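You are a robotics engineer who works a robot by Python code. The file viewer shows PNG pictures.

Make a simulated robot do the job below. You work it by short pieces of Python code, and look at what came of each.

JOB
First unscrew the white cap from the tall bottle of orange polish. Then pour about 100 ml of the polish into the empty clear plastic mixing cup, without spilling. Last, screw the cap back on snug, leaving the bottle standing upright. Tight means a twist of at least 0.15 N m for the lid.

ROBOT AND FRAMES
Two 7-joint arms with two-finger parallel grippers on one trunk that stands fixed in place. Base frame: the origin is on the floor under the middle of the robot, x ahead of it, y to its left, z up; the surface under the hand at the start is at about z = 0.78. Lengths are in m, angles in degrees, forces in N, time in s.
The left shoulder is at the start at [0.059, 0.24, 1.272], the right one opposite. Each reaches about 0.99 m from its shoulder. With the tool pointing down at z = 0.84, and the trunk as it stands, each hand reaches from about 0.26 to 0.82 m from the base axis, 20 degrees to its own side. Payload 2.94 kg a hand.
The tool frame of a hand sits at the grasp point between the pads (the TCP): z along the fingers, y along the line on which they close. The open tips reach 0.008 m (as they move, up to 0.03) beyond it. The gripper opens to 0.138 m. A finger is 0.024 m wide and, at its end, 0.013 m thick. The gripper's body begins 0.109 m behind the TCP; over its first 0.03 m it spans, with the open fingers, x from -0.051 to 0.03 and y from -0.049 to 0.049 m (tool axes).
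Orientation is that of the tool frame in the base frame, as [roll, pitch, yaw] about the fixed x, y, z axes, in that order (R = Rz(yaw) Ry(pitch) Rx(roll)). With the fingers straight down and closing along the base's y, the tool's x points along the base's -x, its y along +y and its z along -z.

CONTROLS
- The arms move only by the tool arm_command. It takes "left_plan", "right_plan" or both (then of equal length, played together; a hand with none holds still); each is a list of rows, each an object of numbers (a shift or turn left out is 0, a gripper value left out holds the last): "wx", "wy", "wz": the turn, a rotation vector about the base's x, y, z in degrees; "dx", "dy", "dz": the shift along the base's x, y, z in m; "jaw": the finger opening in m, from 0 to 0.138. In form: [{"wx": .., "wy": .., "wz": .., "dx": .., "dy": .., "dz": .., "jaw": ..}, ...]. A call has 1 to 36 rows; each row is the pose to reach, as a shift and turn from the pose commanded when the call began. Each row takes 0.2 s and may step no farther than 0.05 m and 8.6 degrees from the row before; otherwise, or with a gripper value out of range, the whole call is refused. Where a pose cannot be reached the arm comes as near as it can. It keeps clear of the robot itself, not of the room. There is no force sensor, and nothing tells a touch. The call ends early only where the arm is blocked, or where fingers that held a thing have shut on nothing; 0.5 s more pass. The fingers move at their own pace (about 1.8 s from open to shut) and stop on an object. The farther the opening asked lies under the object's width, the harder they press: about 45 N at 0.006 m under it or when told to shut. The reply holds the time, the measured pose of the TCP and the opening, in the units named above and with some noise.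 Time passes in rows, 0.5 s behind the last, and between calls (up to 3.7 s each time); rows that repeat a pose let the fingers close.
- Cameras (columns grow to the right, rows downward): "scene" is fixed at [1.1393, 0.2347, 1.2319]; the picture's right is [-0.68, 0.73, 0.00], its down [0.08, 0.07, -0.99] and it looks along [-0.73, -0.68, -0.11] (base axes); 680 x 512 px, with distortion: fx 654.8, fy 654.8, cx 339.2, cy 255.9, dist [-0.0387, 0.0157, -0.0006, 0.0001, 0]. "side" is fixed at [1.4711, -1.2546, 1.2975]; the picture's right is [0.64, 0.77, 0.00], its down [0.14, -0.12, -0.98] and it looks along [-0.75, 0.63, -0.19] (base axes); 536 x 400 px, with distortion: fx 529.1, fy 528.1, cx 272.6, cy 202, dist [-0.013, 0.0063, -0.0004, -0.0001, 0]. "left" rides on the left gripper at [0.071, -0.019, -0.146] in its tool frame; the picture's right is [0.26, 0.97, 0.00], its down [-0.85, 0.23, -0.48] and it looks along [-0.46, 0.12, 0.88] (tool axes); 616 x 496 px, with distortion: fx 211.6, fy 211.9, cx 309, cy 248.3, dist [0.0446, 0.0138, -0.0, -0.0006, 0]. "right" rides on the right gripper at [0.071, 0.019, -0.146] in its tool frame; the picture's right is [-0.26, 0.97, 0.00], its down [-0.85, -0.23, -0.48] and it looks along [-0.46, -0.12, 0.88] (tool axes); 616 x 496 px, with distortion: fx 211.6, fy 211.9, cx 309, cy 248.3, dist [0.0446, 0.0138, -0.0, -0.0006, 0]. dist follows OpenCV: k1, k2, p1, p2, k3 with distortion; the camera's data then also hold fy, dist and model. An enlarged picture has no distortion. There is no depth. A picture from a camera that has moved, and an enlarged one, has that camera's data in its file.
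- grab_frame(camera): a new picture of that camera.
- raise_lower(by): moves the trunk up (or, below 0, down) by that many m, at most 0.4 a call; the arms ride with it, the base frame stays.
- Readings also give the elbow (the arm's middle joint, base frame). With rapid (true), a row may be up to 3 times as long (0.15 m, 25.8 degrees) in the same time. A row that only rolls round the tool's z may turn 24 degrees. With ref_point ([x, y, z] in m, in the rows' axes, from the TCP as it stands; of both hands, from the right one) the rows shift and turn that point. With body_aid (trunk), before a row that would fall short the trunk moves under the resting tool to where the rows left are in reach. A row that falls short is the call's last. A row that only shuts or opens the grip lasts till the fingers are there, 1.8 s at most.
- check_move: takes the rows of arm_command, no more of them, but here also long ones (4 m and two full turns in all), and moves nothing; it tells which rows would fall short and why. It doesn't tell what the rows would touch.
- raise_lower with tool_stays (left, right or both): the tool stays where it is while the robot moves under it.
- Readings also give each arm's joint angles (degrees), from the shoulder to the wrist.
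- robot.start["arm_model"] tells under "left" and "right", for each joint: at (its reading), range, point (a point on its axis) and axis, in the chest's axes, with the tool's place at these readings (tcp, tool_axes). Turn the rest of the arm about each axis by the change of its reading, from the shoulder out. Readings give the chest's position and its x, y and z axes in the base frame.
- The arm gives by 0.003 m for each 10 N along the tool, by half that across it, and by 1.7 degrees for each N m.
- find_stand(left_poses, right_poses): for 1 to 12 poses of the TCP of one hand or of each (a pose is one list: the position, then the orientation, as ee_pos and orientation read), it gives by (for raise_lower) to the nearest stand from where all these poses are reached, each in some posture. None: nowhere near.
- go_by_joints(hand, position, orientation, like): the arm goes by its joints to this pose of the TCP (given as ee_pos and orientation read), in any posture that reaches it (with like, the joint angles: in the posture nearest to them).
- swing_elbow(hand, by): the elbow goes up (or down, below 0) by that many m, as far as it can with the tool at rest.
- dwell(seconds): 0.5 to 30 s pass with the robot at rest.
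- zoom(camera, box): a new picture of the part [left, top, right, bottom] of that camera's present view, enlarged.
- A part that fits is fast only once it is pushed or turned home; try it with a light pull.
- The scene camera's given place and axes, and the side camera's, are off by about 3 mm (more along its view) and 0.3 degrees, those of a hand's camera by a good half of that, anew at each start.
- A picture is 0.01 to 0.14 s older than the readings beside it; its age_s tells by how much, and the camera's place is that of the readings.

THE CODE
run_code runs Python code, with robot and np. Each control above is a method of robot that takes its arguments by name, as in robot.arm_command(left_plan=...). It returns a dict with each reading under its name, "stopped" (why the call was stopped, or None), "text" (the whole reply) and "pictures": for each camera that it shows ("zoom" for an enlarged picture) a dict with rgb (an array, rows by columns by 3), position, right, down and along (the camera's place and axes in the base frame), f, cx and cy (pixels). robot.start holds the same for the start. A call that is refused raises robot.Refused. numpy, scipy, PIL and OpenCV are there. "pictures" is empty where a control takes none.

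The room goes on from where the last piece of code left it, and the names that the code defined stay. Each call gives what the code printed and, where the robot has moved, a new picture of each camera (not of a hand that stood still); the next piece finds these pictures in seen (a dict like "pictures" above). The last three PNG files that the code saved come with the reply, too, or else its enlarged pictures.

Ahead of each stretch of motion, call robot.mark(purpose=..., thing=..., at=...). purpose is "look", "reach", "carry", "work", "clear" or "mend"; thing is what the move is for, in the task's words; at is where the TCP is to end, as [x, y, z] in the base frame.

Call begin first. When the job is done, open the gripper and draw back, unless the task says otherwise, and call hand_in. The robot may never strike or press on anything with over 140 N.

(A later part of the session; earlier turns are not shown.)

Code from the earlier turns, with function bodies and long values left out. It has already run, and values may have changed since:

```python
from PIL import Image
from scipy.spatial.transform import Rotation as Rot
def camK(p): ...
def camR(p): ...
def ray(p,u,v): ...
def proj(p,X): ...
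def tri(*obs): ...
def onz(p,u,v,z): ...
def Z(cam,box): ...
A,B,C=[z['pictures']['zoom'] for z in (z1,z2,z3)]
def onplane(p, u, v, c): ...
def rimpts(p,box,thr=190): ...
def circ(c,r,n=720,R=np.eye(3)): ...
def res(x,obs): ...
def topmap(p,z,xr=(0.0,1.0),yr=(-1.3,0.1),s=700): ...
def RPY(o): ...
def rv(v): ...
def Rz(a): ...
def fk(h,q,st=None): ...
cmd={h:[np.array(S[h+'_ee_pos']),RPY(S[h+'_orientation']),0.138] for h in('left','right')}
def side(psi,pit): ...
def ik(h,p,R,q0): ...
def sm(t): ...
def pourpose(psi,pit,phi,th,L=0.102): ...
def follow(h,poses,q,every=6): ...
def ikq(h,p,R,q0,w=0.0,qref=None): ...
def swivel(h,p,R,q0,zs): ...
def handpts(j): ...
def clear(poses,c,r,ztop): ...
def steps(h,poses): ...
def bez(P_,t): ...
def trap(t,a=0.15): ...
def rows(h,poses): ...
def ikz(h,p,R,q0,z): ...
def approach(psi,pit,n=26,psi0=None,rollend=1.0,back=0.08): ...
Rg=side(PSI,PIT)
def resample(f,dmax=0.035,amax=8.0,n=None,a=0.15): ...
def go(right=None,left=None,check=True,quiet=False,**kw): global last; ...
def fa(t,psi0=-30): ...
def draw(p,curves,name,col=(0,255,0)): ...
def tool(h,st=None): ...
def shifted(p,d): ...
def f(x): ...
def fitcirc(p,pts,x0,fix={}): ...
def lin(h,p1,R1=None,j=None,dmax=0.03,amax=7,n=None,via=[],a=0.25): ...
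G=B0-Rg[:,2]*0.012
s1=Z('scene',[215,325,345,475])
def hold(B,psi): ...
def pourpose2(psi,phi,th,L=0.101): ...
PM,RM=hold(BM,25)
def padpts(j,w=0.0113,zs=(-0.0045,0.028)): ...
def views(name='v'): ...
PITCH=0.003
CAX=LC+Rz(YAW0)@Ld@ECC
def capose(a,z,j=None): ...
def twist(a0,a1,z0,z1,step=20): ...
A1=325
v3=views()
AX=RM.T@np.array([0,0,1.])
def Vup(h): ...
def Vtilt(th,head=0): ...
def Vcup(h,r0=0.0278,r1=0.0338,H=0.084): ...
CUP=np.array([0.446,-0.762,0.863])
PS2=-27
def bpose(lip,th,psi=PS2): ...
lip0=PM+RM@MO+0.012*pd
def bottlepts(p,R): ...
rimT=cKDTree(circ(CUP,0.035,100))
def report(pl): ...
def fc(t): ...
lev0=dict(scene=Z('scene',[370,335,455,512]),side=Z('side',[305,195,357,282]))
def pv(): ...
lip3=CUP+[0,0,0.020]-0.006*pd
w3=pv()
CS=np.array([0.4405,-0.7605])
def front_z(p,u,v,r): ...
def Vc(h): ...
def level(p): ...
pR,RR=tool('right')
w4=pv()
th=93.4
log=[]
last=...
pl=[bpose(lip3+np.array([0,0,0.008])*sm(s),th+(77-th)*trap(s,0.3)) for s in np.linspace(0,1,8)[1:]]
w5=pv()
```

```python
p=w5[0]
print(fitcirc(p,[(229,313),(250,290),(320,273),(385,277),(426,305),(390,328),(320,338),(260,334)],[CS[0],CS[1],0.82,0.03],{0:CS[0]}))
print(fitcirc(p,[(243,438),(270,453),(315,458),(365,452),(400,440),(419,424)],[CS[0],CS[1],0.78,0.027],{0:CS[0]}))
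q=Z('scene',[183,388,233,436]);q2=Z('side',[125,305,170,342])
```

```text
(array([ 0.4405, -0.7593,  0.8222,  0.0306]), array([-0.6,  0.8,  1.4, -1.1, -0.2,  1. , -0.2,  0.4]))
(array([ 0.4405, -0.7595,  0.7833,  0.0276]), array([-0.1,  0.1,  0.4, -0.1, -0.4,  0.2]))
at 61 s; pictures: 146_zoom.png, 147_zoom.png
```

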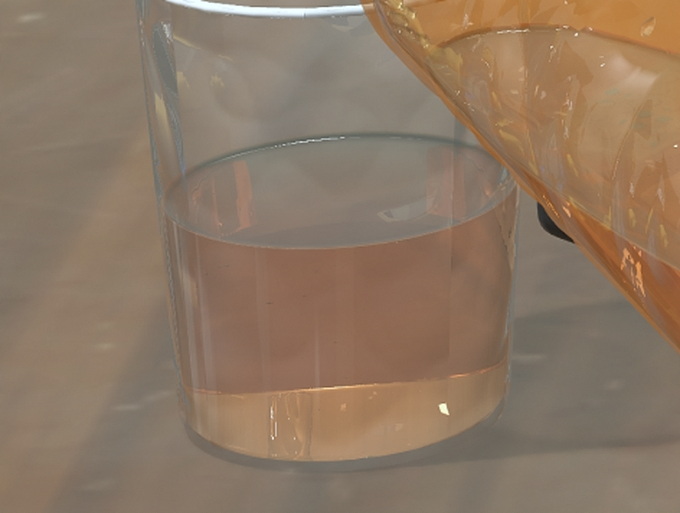

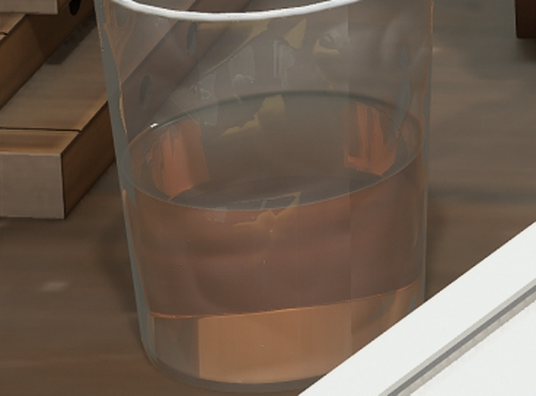

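```python
lip4=lip3+np.array([0,0,0.008])
def fb(s):
    t=1-s;return bpose(bez([lip0,lip0+[0.005,-0.2,0.02],lip4+[0.02,0.07,0.15],lip4],t),77*sm((t-0.25)/0.85)/sm(0.75/0.85),25+(PS2-25)*sm(t))
pl=resample(fb,dmax=0.032,amax=6.5,a=0.22);print(len(pl),steps('right',pl),pl[-1][0]-PM)
lo=min(bottlepts(p,R)[:,2].min() for p,R,_ in pl);rc=min(rimT.query(bottlepts(p,R))[0].min() for p,R,_ in pl);print(lo,rc)
assert lo>0.815 and rc>0.009
robot.mark(purpose='carry',thing='bottle of orange polish',at=PM.tolist())
go(pl)
ref_r,ref_s,ref_d=v3
lev1=dict(scene=Z('scene',[370,335,455,512]),side=Z('side',[305,195,357,282]))
v4=views()
```

```text
25 (np.float64(0.0318), np.float64(6.46)) [ 0. -0.  0.]
0.8265037546933667 0.015406527790743429
right t 66.9 pos [0.4883, -0.2502, 0.9295] err mm [-1.6 -0.5  0. ] deg [0.  0.  0.1] jaw 0.0572 q [61.3, 85.6, -116.1, 126.5, -61.2, -46.5, -42.0] elbow [0.1949, -0.593, 1.2594]
at 67 s; pictures: scene, right, side, va.png, vb.png, vc.png
```

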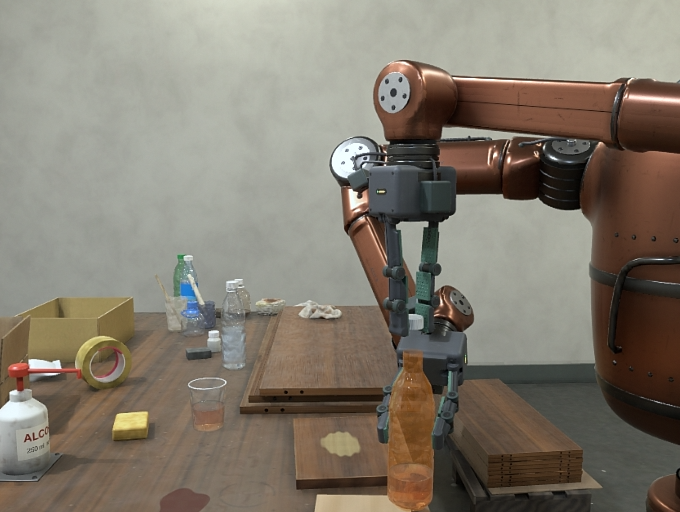

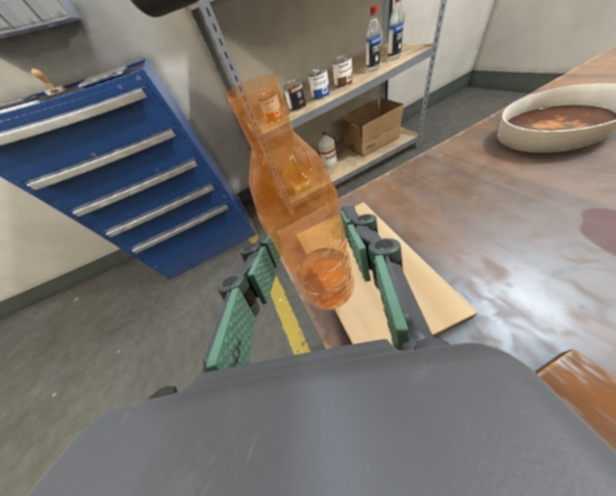

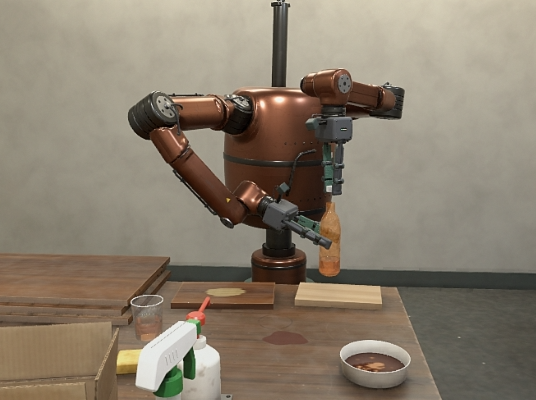

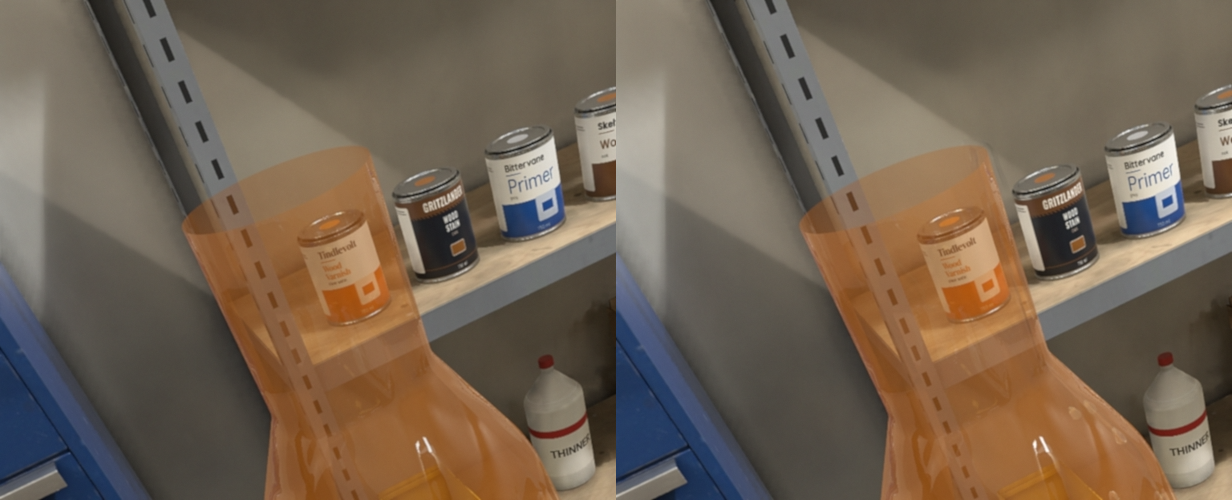

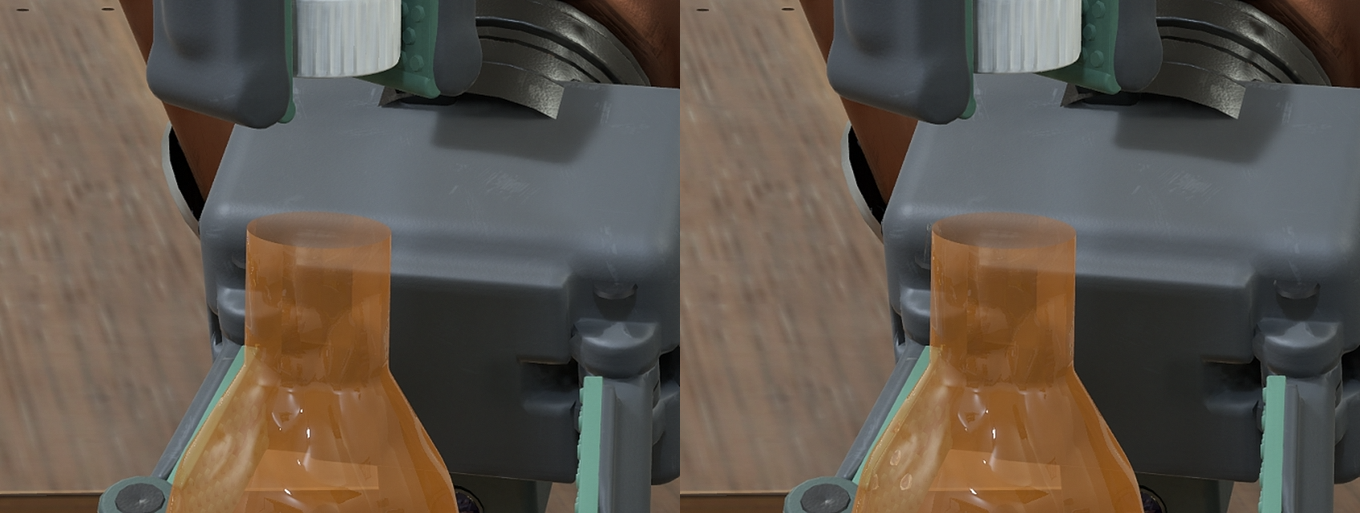

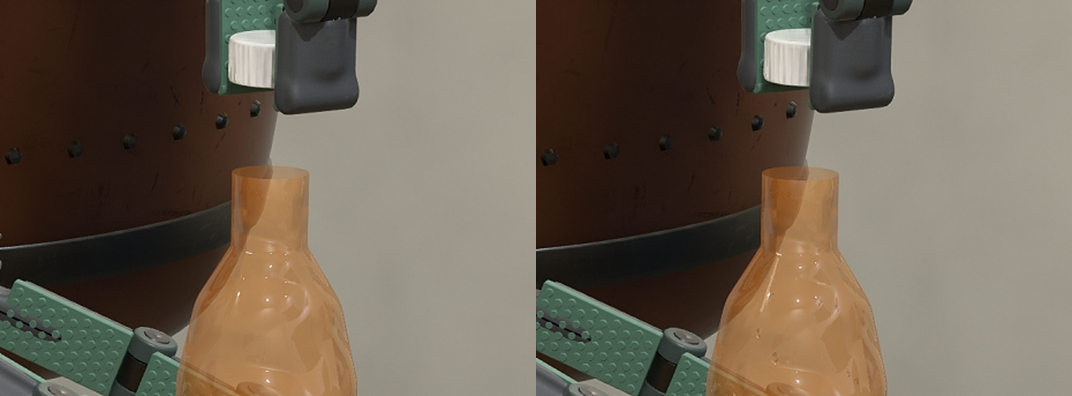

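```python
CAX0=CAX.copy();CAX=CAX0+[-0.0026,0.0004,0]
robot.mark(purpose='carry',thing='white cap',at=capose(A1,1.040)[0].tolist())
go(left=lin('left',capose(A1,1.0515)[0],dmax=0.012))
ref_r,ref_s,ref_d=v4
v5=views()
Image.fromarray(np.hstack([lev0['scene']['rgb'][:,200:480],lev1['scene']['rgb'][:,200:480],np.pad(v5[0]['rgb'],((0,13),(0,0),(0,0)))])).save('va.png')
```

```text
left t 68.1 pos [0.5017, -0.241, 1.052] err mm [0.9 1.9 0.5] deg [ 0.2 -0.1 -0.1] jaw 0.029 q [98.0, 2.2, -66.0, 74.5, 88.7, -96.2, 168.1] elbow [0.4107, 0.102, 1.2745]
at 68 s; pictures: scene, left, side, vb.png, vc.png, va.png
```

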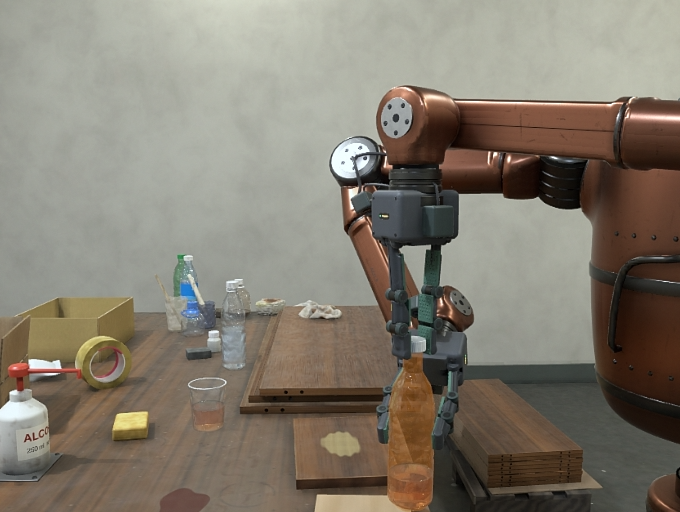

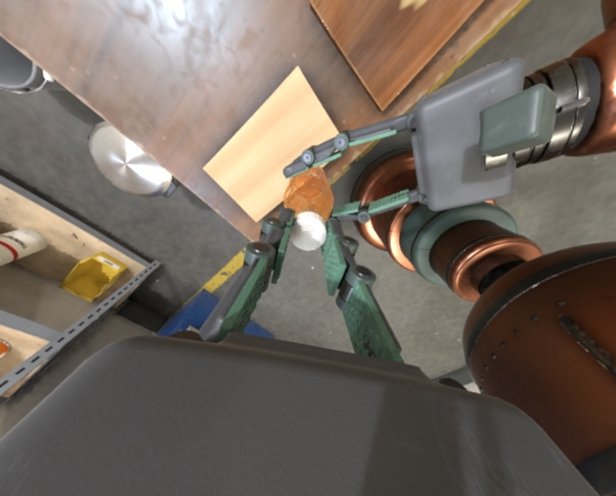

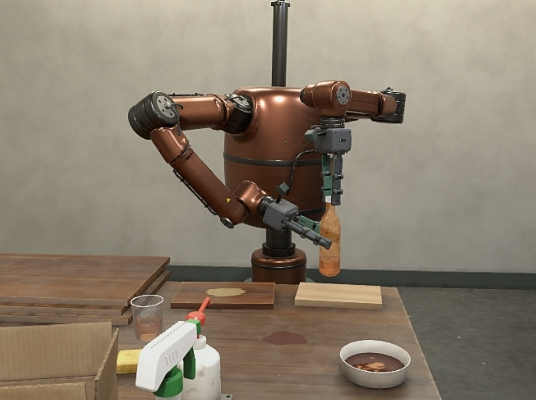

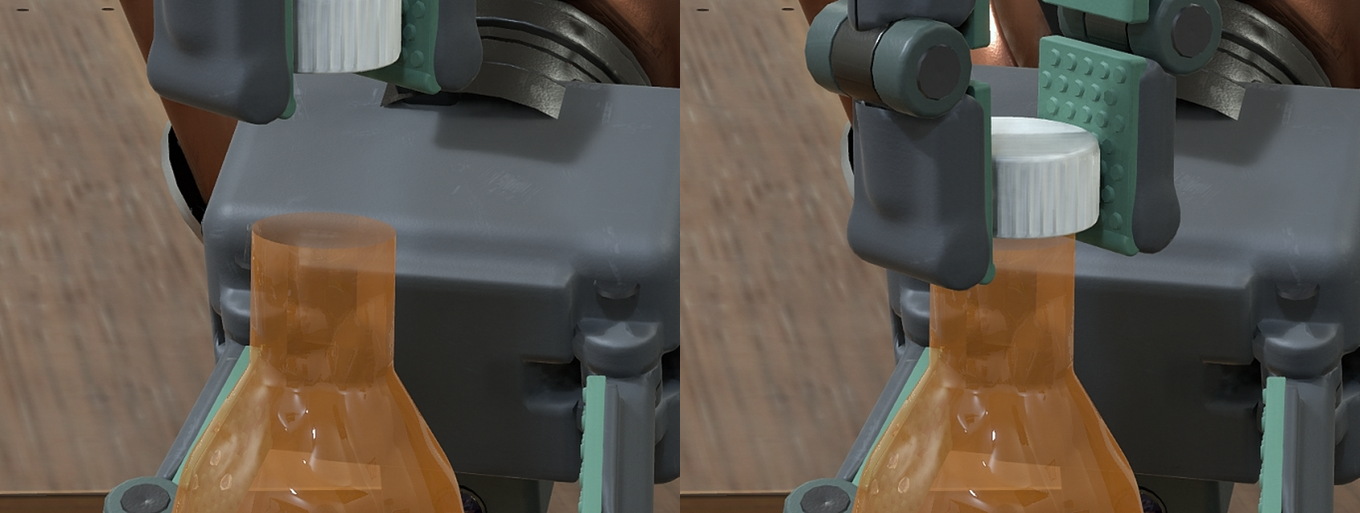

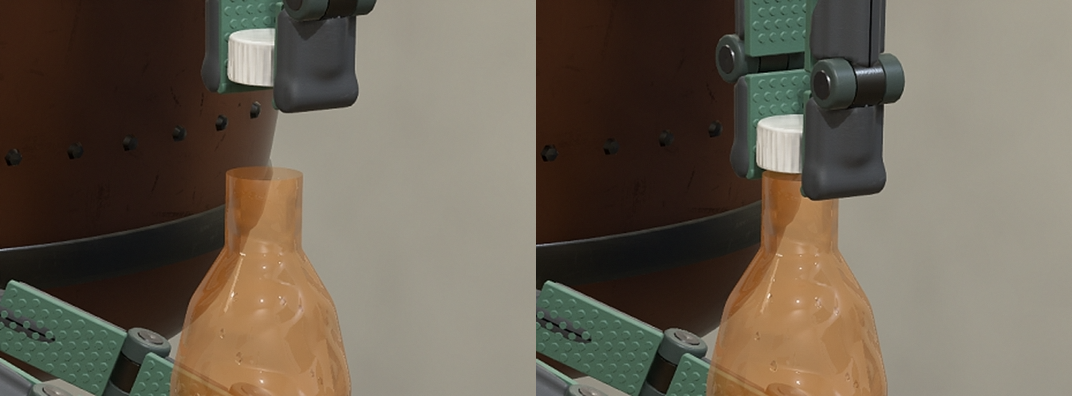

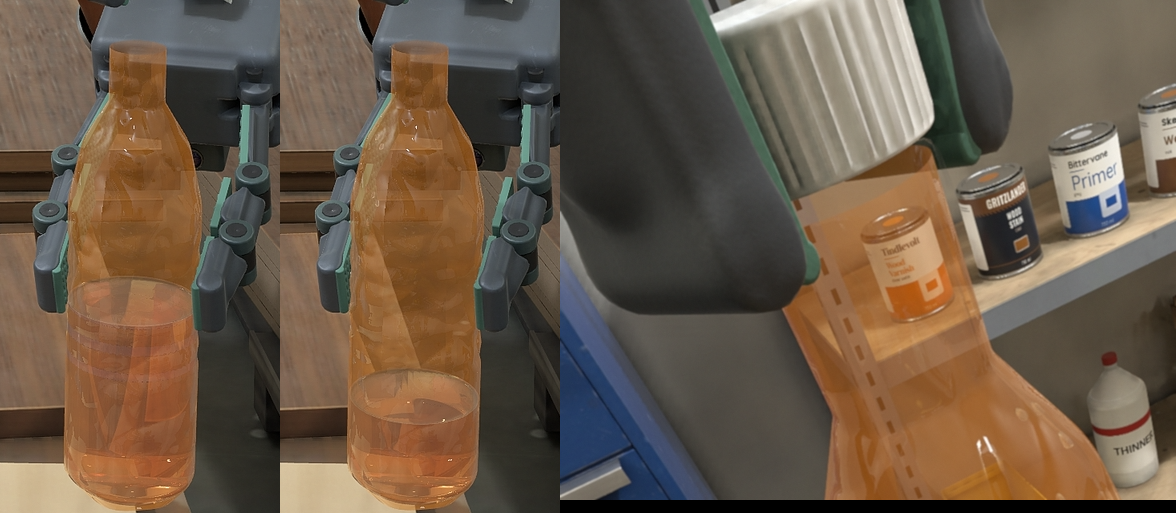

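```python
CAX=CAX+[0,-0.0014,0]
go(left=[capose(A1,z) for z in(1.0505,1.047,1.043,1.0398)]);print(last['right_ee_pos'],last['right_orientation'])
ref_r,ref_s,ref_d=v5
v6=views('s')
dzl=last['left_ee_pos'][2]
if dzl<1.0435:
    robot.mark(purpose='work',thing='white cap',at=capose(0,1.038)[0].tolist())
    go(left=twist(A1,85,1.0398,1.038));print(last['right_ee_pos'],last['right_orientation'])
ref_r,ref_s,ref_d=v6
v7=views()
```

```text
left t 69.3 pos [0.4989, -0.2434, 1.0421] err mm [-1.9  0.9  2.3] deg [ 0.3 -0.3 -0. ] jaw 0.029 q [97.4, 1.6, -66.7, 74.2, 87.9, -95.5, 168.2] elbow [0.4071, 0.1022, 1.2692]
[0.4878, -0.2505, 0.9293] [-179.2, -67.9, 24.1]
left t 72.8 pos [0.4989, -0.2455, 1.0389] err mm [-0.7  0.   0.9] deg [ 0.3  0.2 -0.1] jaw 0.029 q [97.8, 1.5, -67.6, 73.8, 88.9, -94.6, -72.2] elbow [0.408, 0.1018, 1.2718]
[0.4882, -0.2505, 0.9297] [-178.8, -68.1, 23.6]
at 73 s; pictures: scene, left, side, va.png, vb.png, vc.png
```

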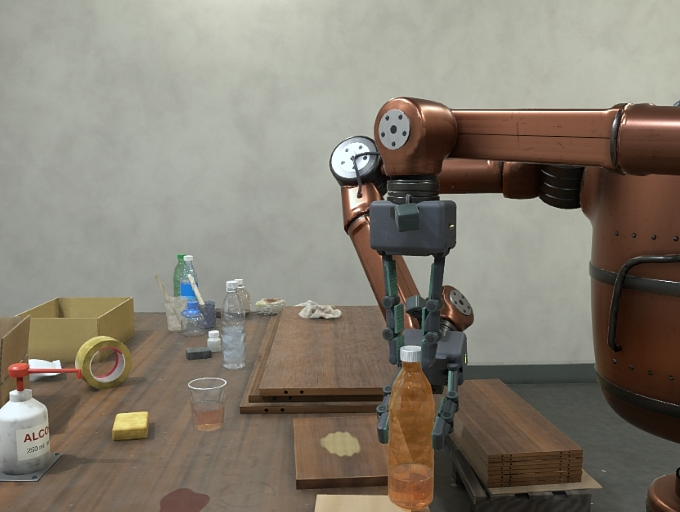

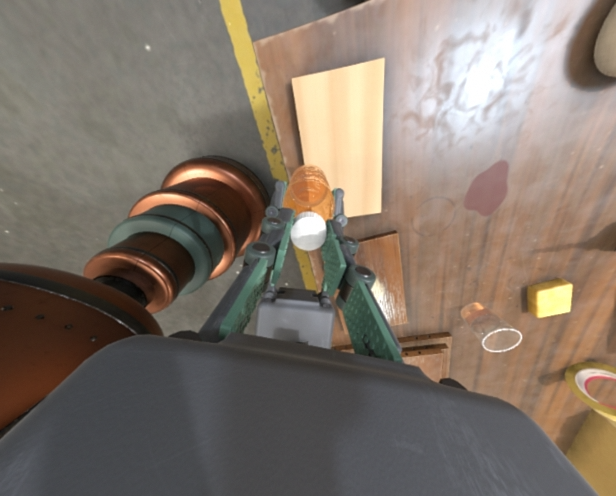

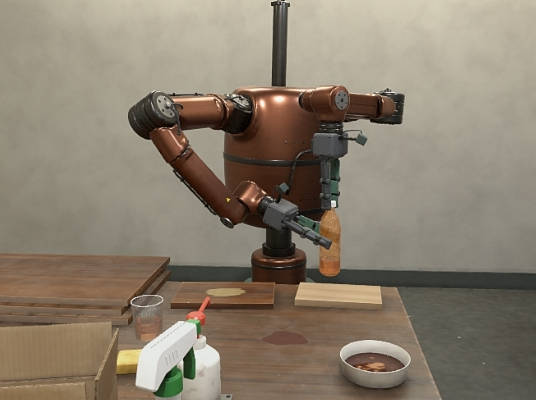

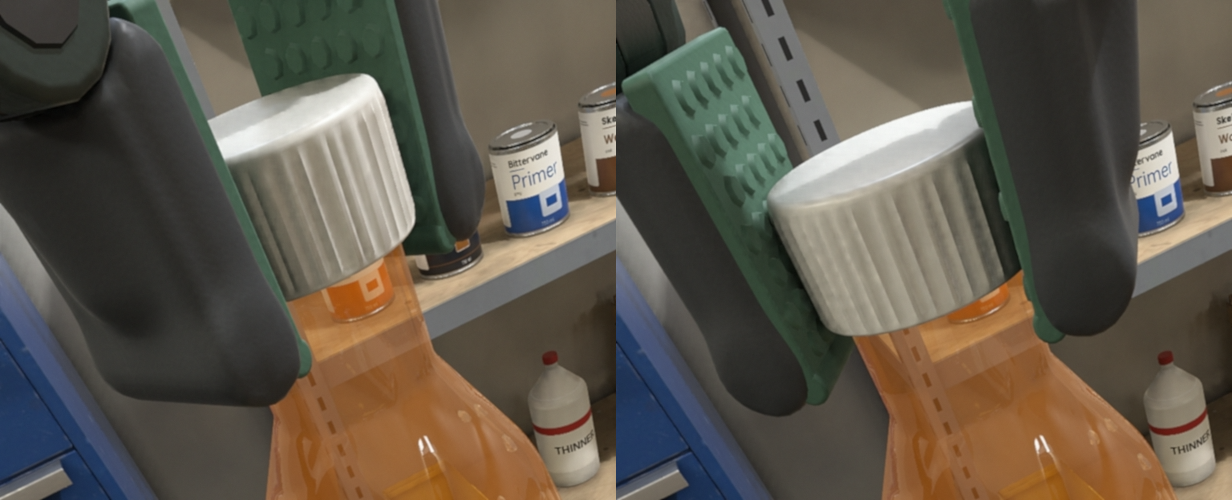

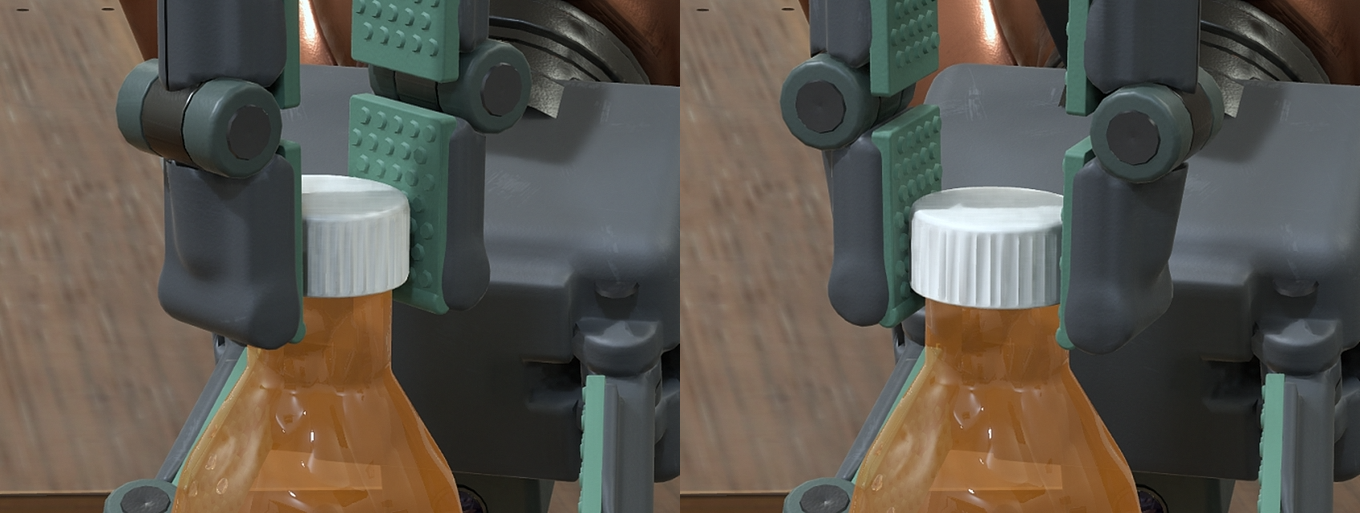

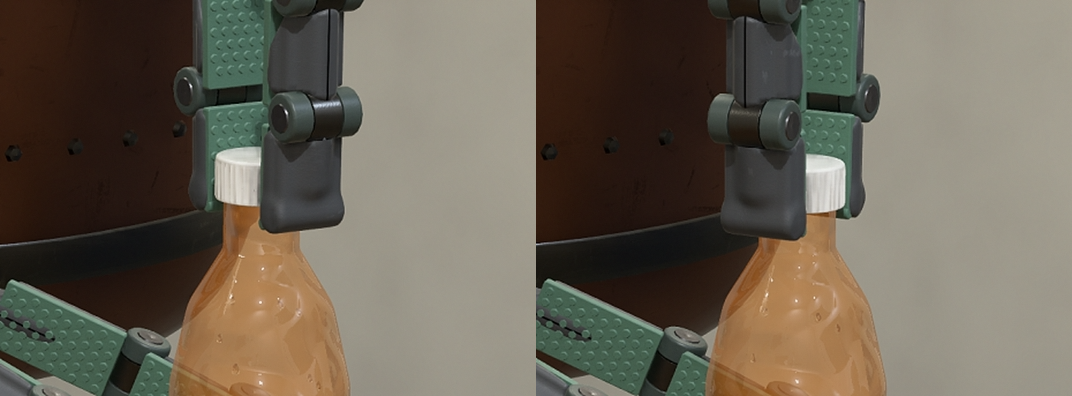

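```python
def lag(h): return Rot.from_matrix(RPY(last[h+'_orientation'])@cmd[h][1].T).as_rotvec(degrees=True)
ang=85;shots=[]
while ang>0:
    ang-=18
    go(left=[capose(ang+9,1.038-(85-ang-9)*PITCH/360),capose(ang,1.038-(85-ang)*PITCH/360)],check=False,quiet=True)
    print(ang,lag('left').round(2),lag('right').round(2),last['left_ee_pos'],last['left_gripper_width'],last['left_joint angles'][6])
    shots.append(Z('right',[190,30,330,170]))
    if lag('left')[2]>0.6:break
ref_r,ref_s,ref_d=v7
v8=views()
```

```text
67 [0.1 0.1 0.4] [ 0.25  0.   -0.44] [0.4988, -0.244, 1.0396] 0.029 -89.4
49 [-0.1   0.35  1.4 ] [-0.16  0.37 -1.7 ] [0.501, -0.2437, 1.0397] 0.029 -106.6
at 75 s; pictures: scene, left, side, va.png, vb.png, vc.png
```

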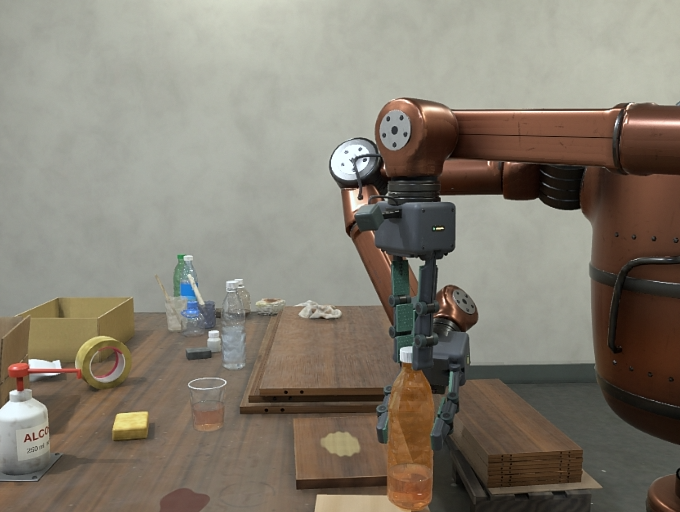

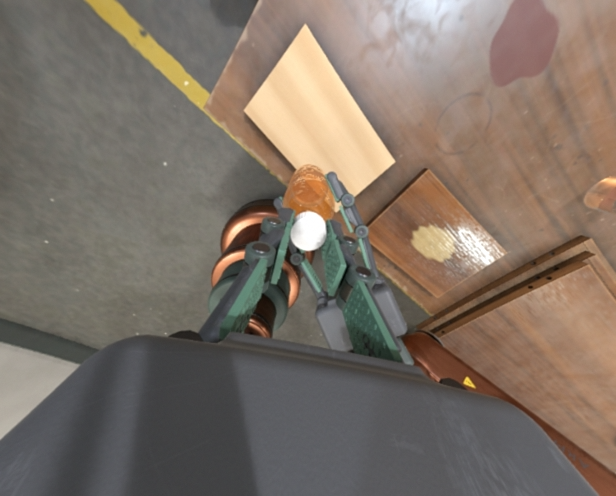

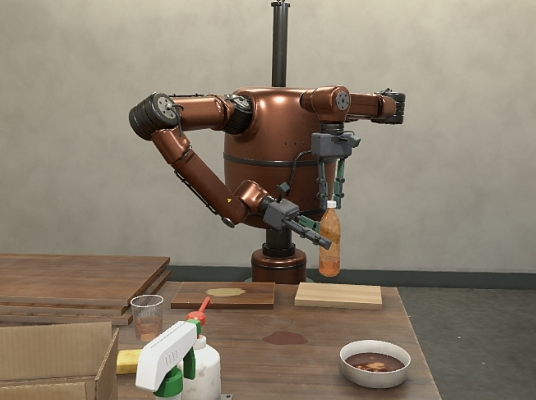

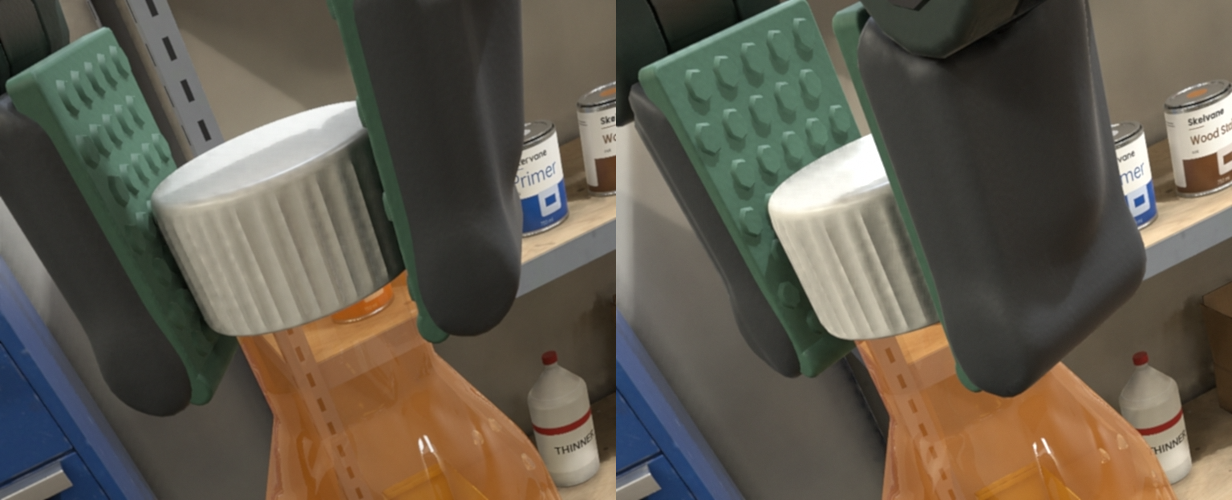

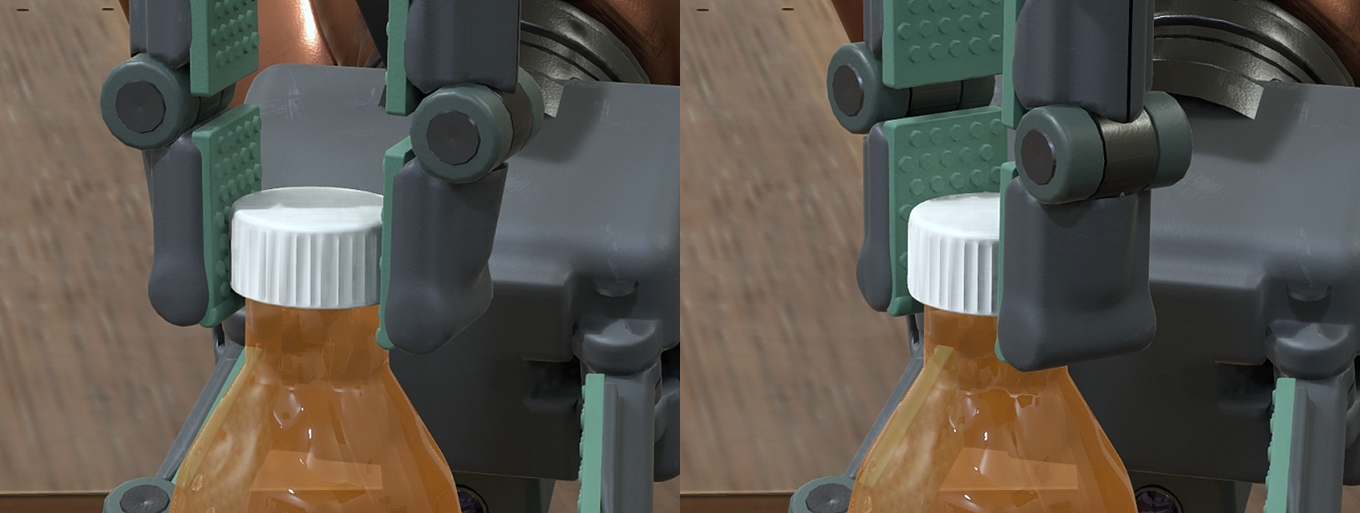

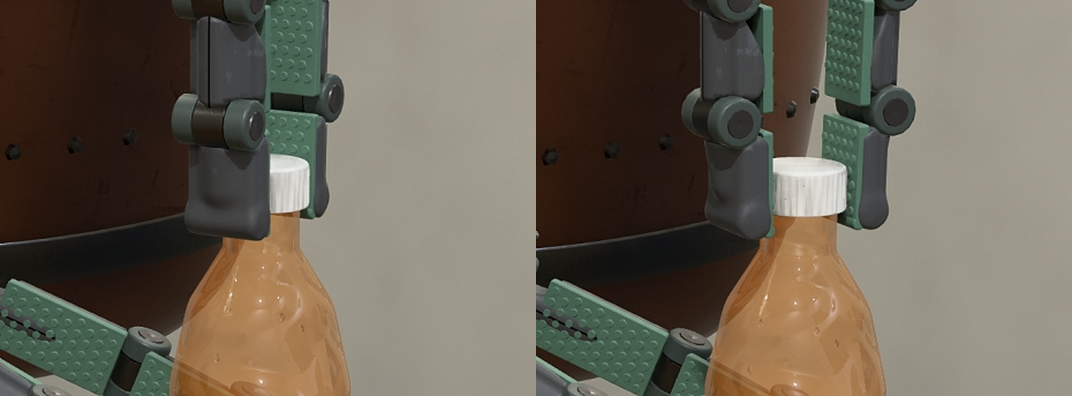

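```python
p_,R_,_=cmd['left'];upL=np.array([0.515,-0.20,1.15])
robot.mark(purpose='clear',thing='white cap',at=upL.tolist())
go(left=[(p_,R_,0.06)]+lin('left',upL,via=[p_+[0,0,0.09]],dmax=0.03))
vz=Z('right',[190,30,330,170]);Image.fromarray(vz['rgb']).save('a.png')
Gd=G+[0,0,-0.0006]
pl=lin('right',G+[0,0,0.010],Rg,via=[PM+[0,-0.12,0.0],G+[0,0,0.09]],dmax=0.034,a=0.2)
pl=pl[:-1]+[(G+[0,0,0.007],Rg,None),(G+[0,0,0.0025],Rg,None),(Gd,Rg,None)]
print([(p-G).round(3).tolist() for p,_,_ in pl[-8:]])
robot.mark(purpose='carry',thing='bottle of orange polish',at=Gd.tolist())
go(pl)
e1=Z('scene',[215,325,345,475]);Image.fromarray(np.hstack([s1['rgb'][:,100:500],e1['rgb'][:,100:500]])).save('b.png')
```

```text
left t 77.6 pos [0.5156, -0.1998, 1.1527] err mm [0.6 0.2 2.7] deg [ 0.2  0.  -0.1] jaw 0.0599 q [105.8, 10.3, -62.4, 76.4, 97.9, -100.9, -109.8] elbow [0.4161, 0.1372, 1.3418]
[[0.005, 0.098, 0.058], [0.004, 0.065, 0.056], [0.002, 0.033, 0.05], [0.0, 0.008, 0.033], [0.0, 0.0, 0.016], [0.0, 0.0, 0.007], [0.0, 0.0, 0.002], [0.0, 0.0, -0.001]]
right t 80.9 pos [0.476, -0.5677, 0.8828] err mm [-1.9 -0.3  0.9] deg [-0.1 -0.2  0. ] jaw 0.0572 q [57.3, 98.2, -118.6, 88.6, -109.1, -47.8, 21.5] elbow [0.1253, -0.6146, 1.303]
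at 81 s; pictures: scene, right, left, side, a.png, b.png
```

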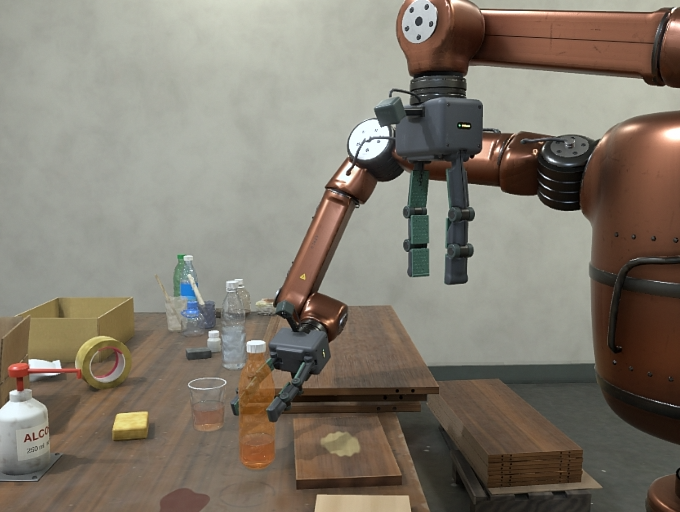

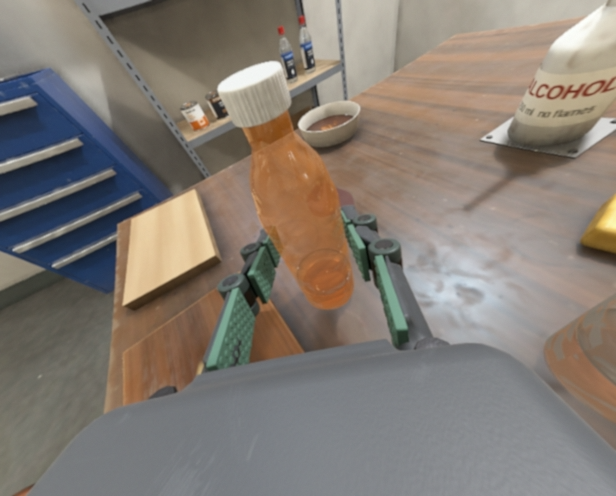

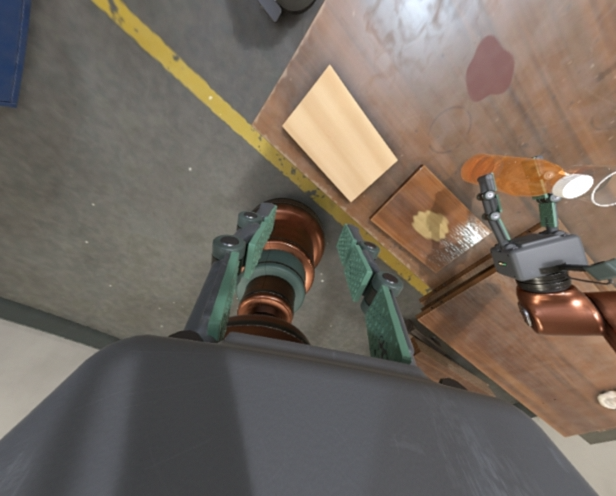

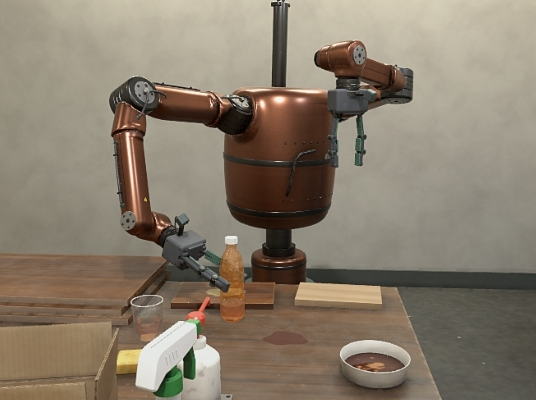

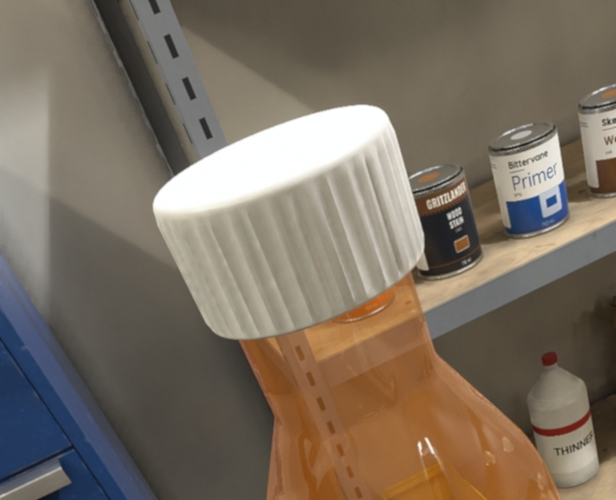

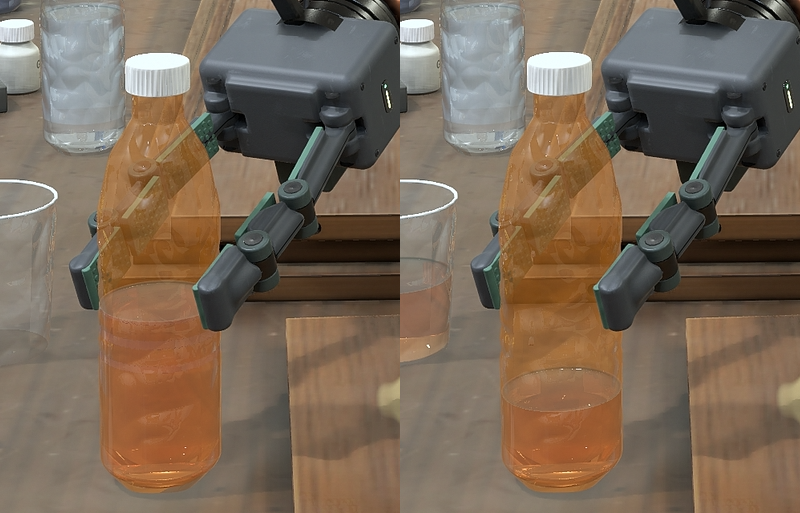

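```python
back=G-Rg[:,2]*0.12+[0,0,0.07]
pl=[(Gd,Rg,0.10)]+lin('right',back,via=[G-Rg[:,2]*0.09],dmax=0.028,j=0.10)
print(clear(pl,CUP,0.036,0.87).min())
robot.mark(purpose='clear',thing='bottle of orange polish',at=back.tolist())
go(pl)
f1=Z('scene',[170,320,330,480]);f2=Z('side',[115,215,265,345])
Image.fromarray(np.hstack([A['rgb'],f1['rgb']])).save('a.png');Image.fromarray(np.hstack([B['rgb'],f2['rgb']])).save('b.png')
```

```text
0.0691541837589615
right t 84.3 pos [0.3708, -0.6003, 0.9987] err mm [-1.3  1.5  1.3] deg [-0.1 -0.  -0.3] jaw 0.0994 q [58.6, 124.0, -113.2, 102.4, -131.2, -45.8, 38.2] elbow [-0.0152, -0.5865, 1.3949]
at 84 s; pictures: scene, right, side, a.png, b.png
```

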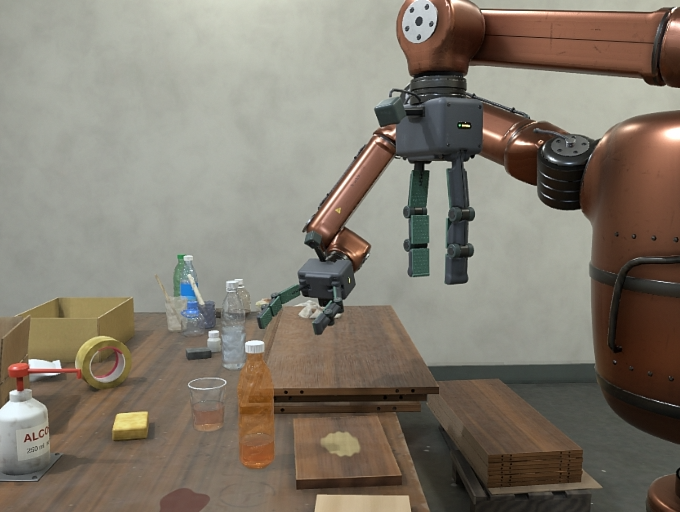

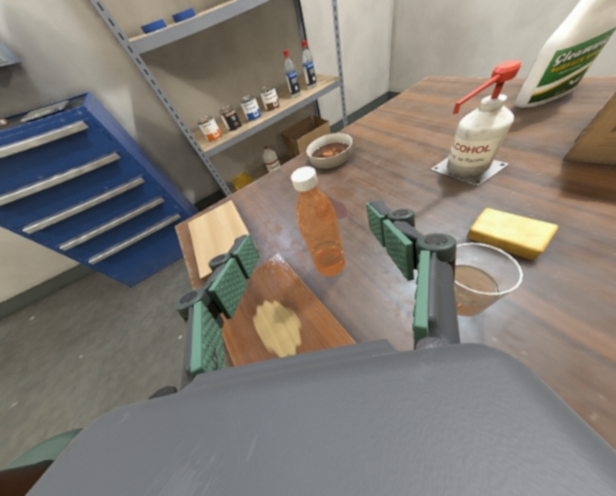

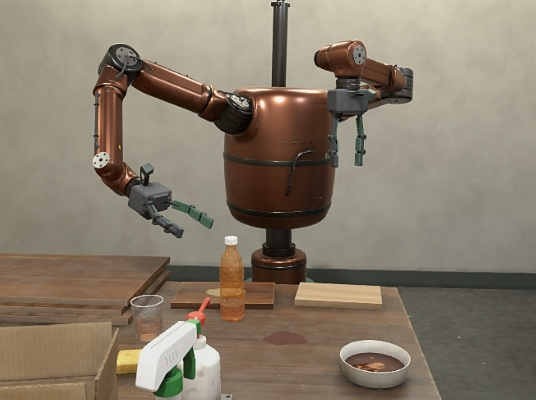

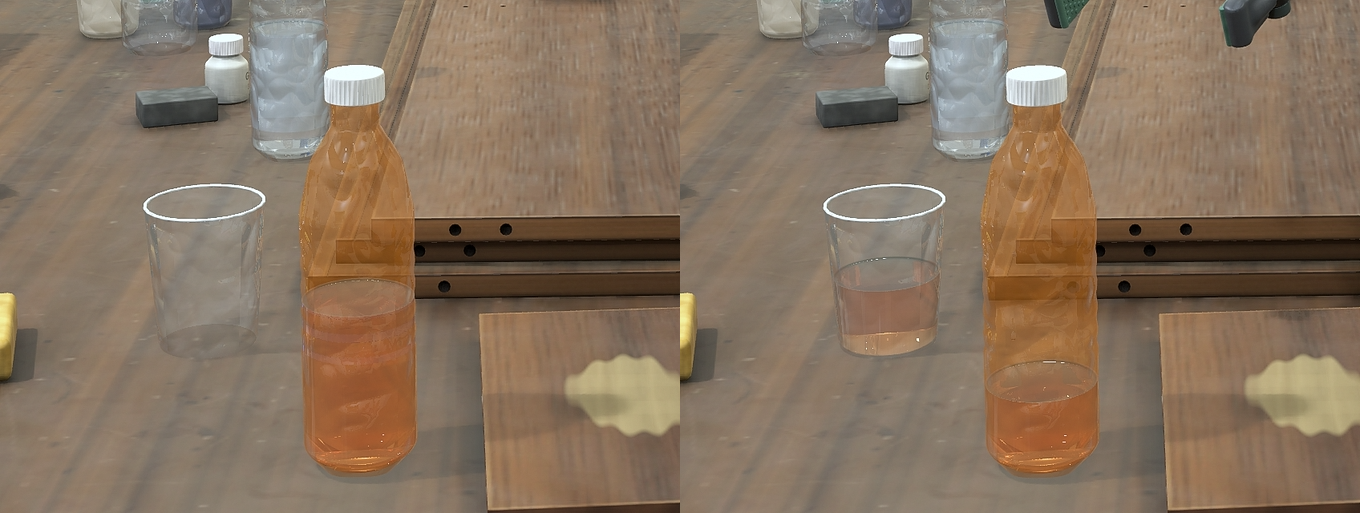

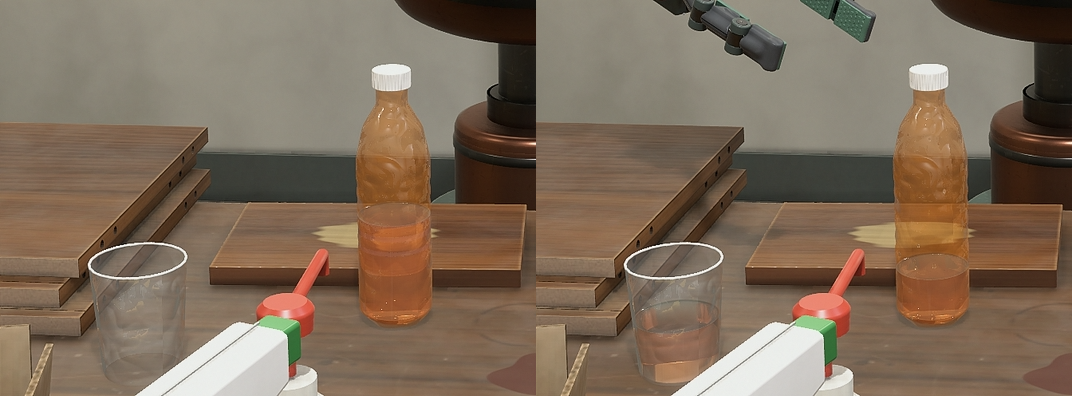

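Request:
hand_in()

```text
Handed in.
```

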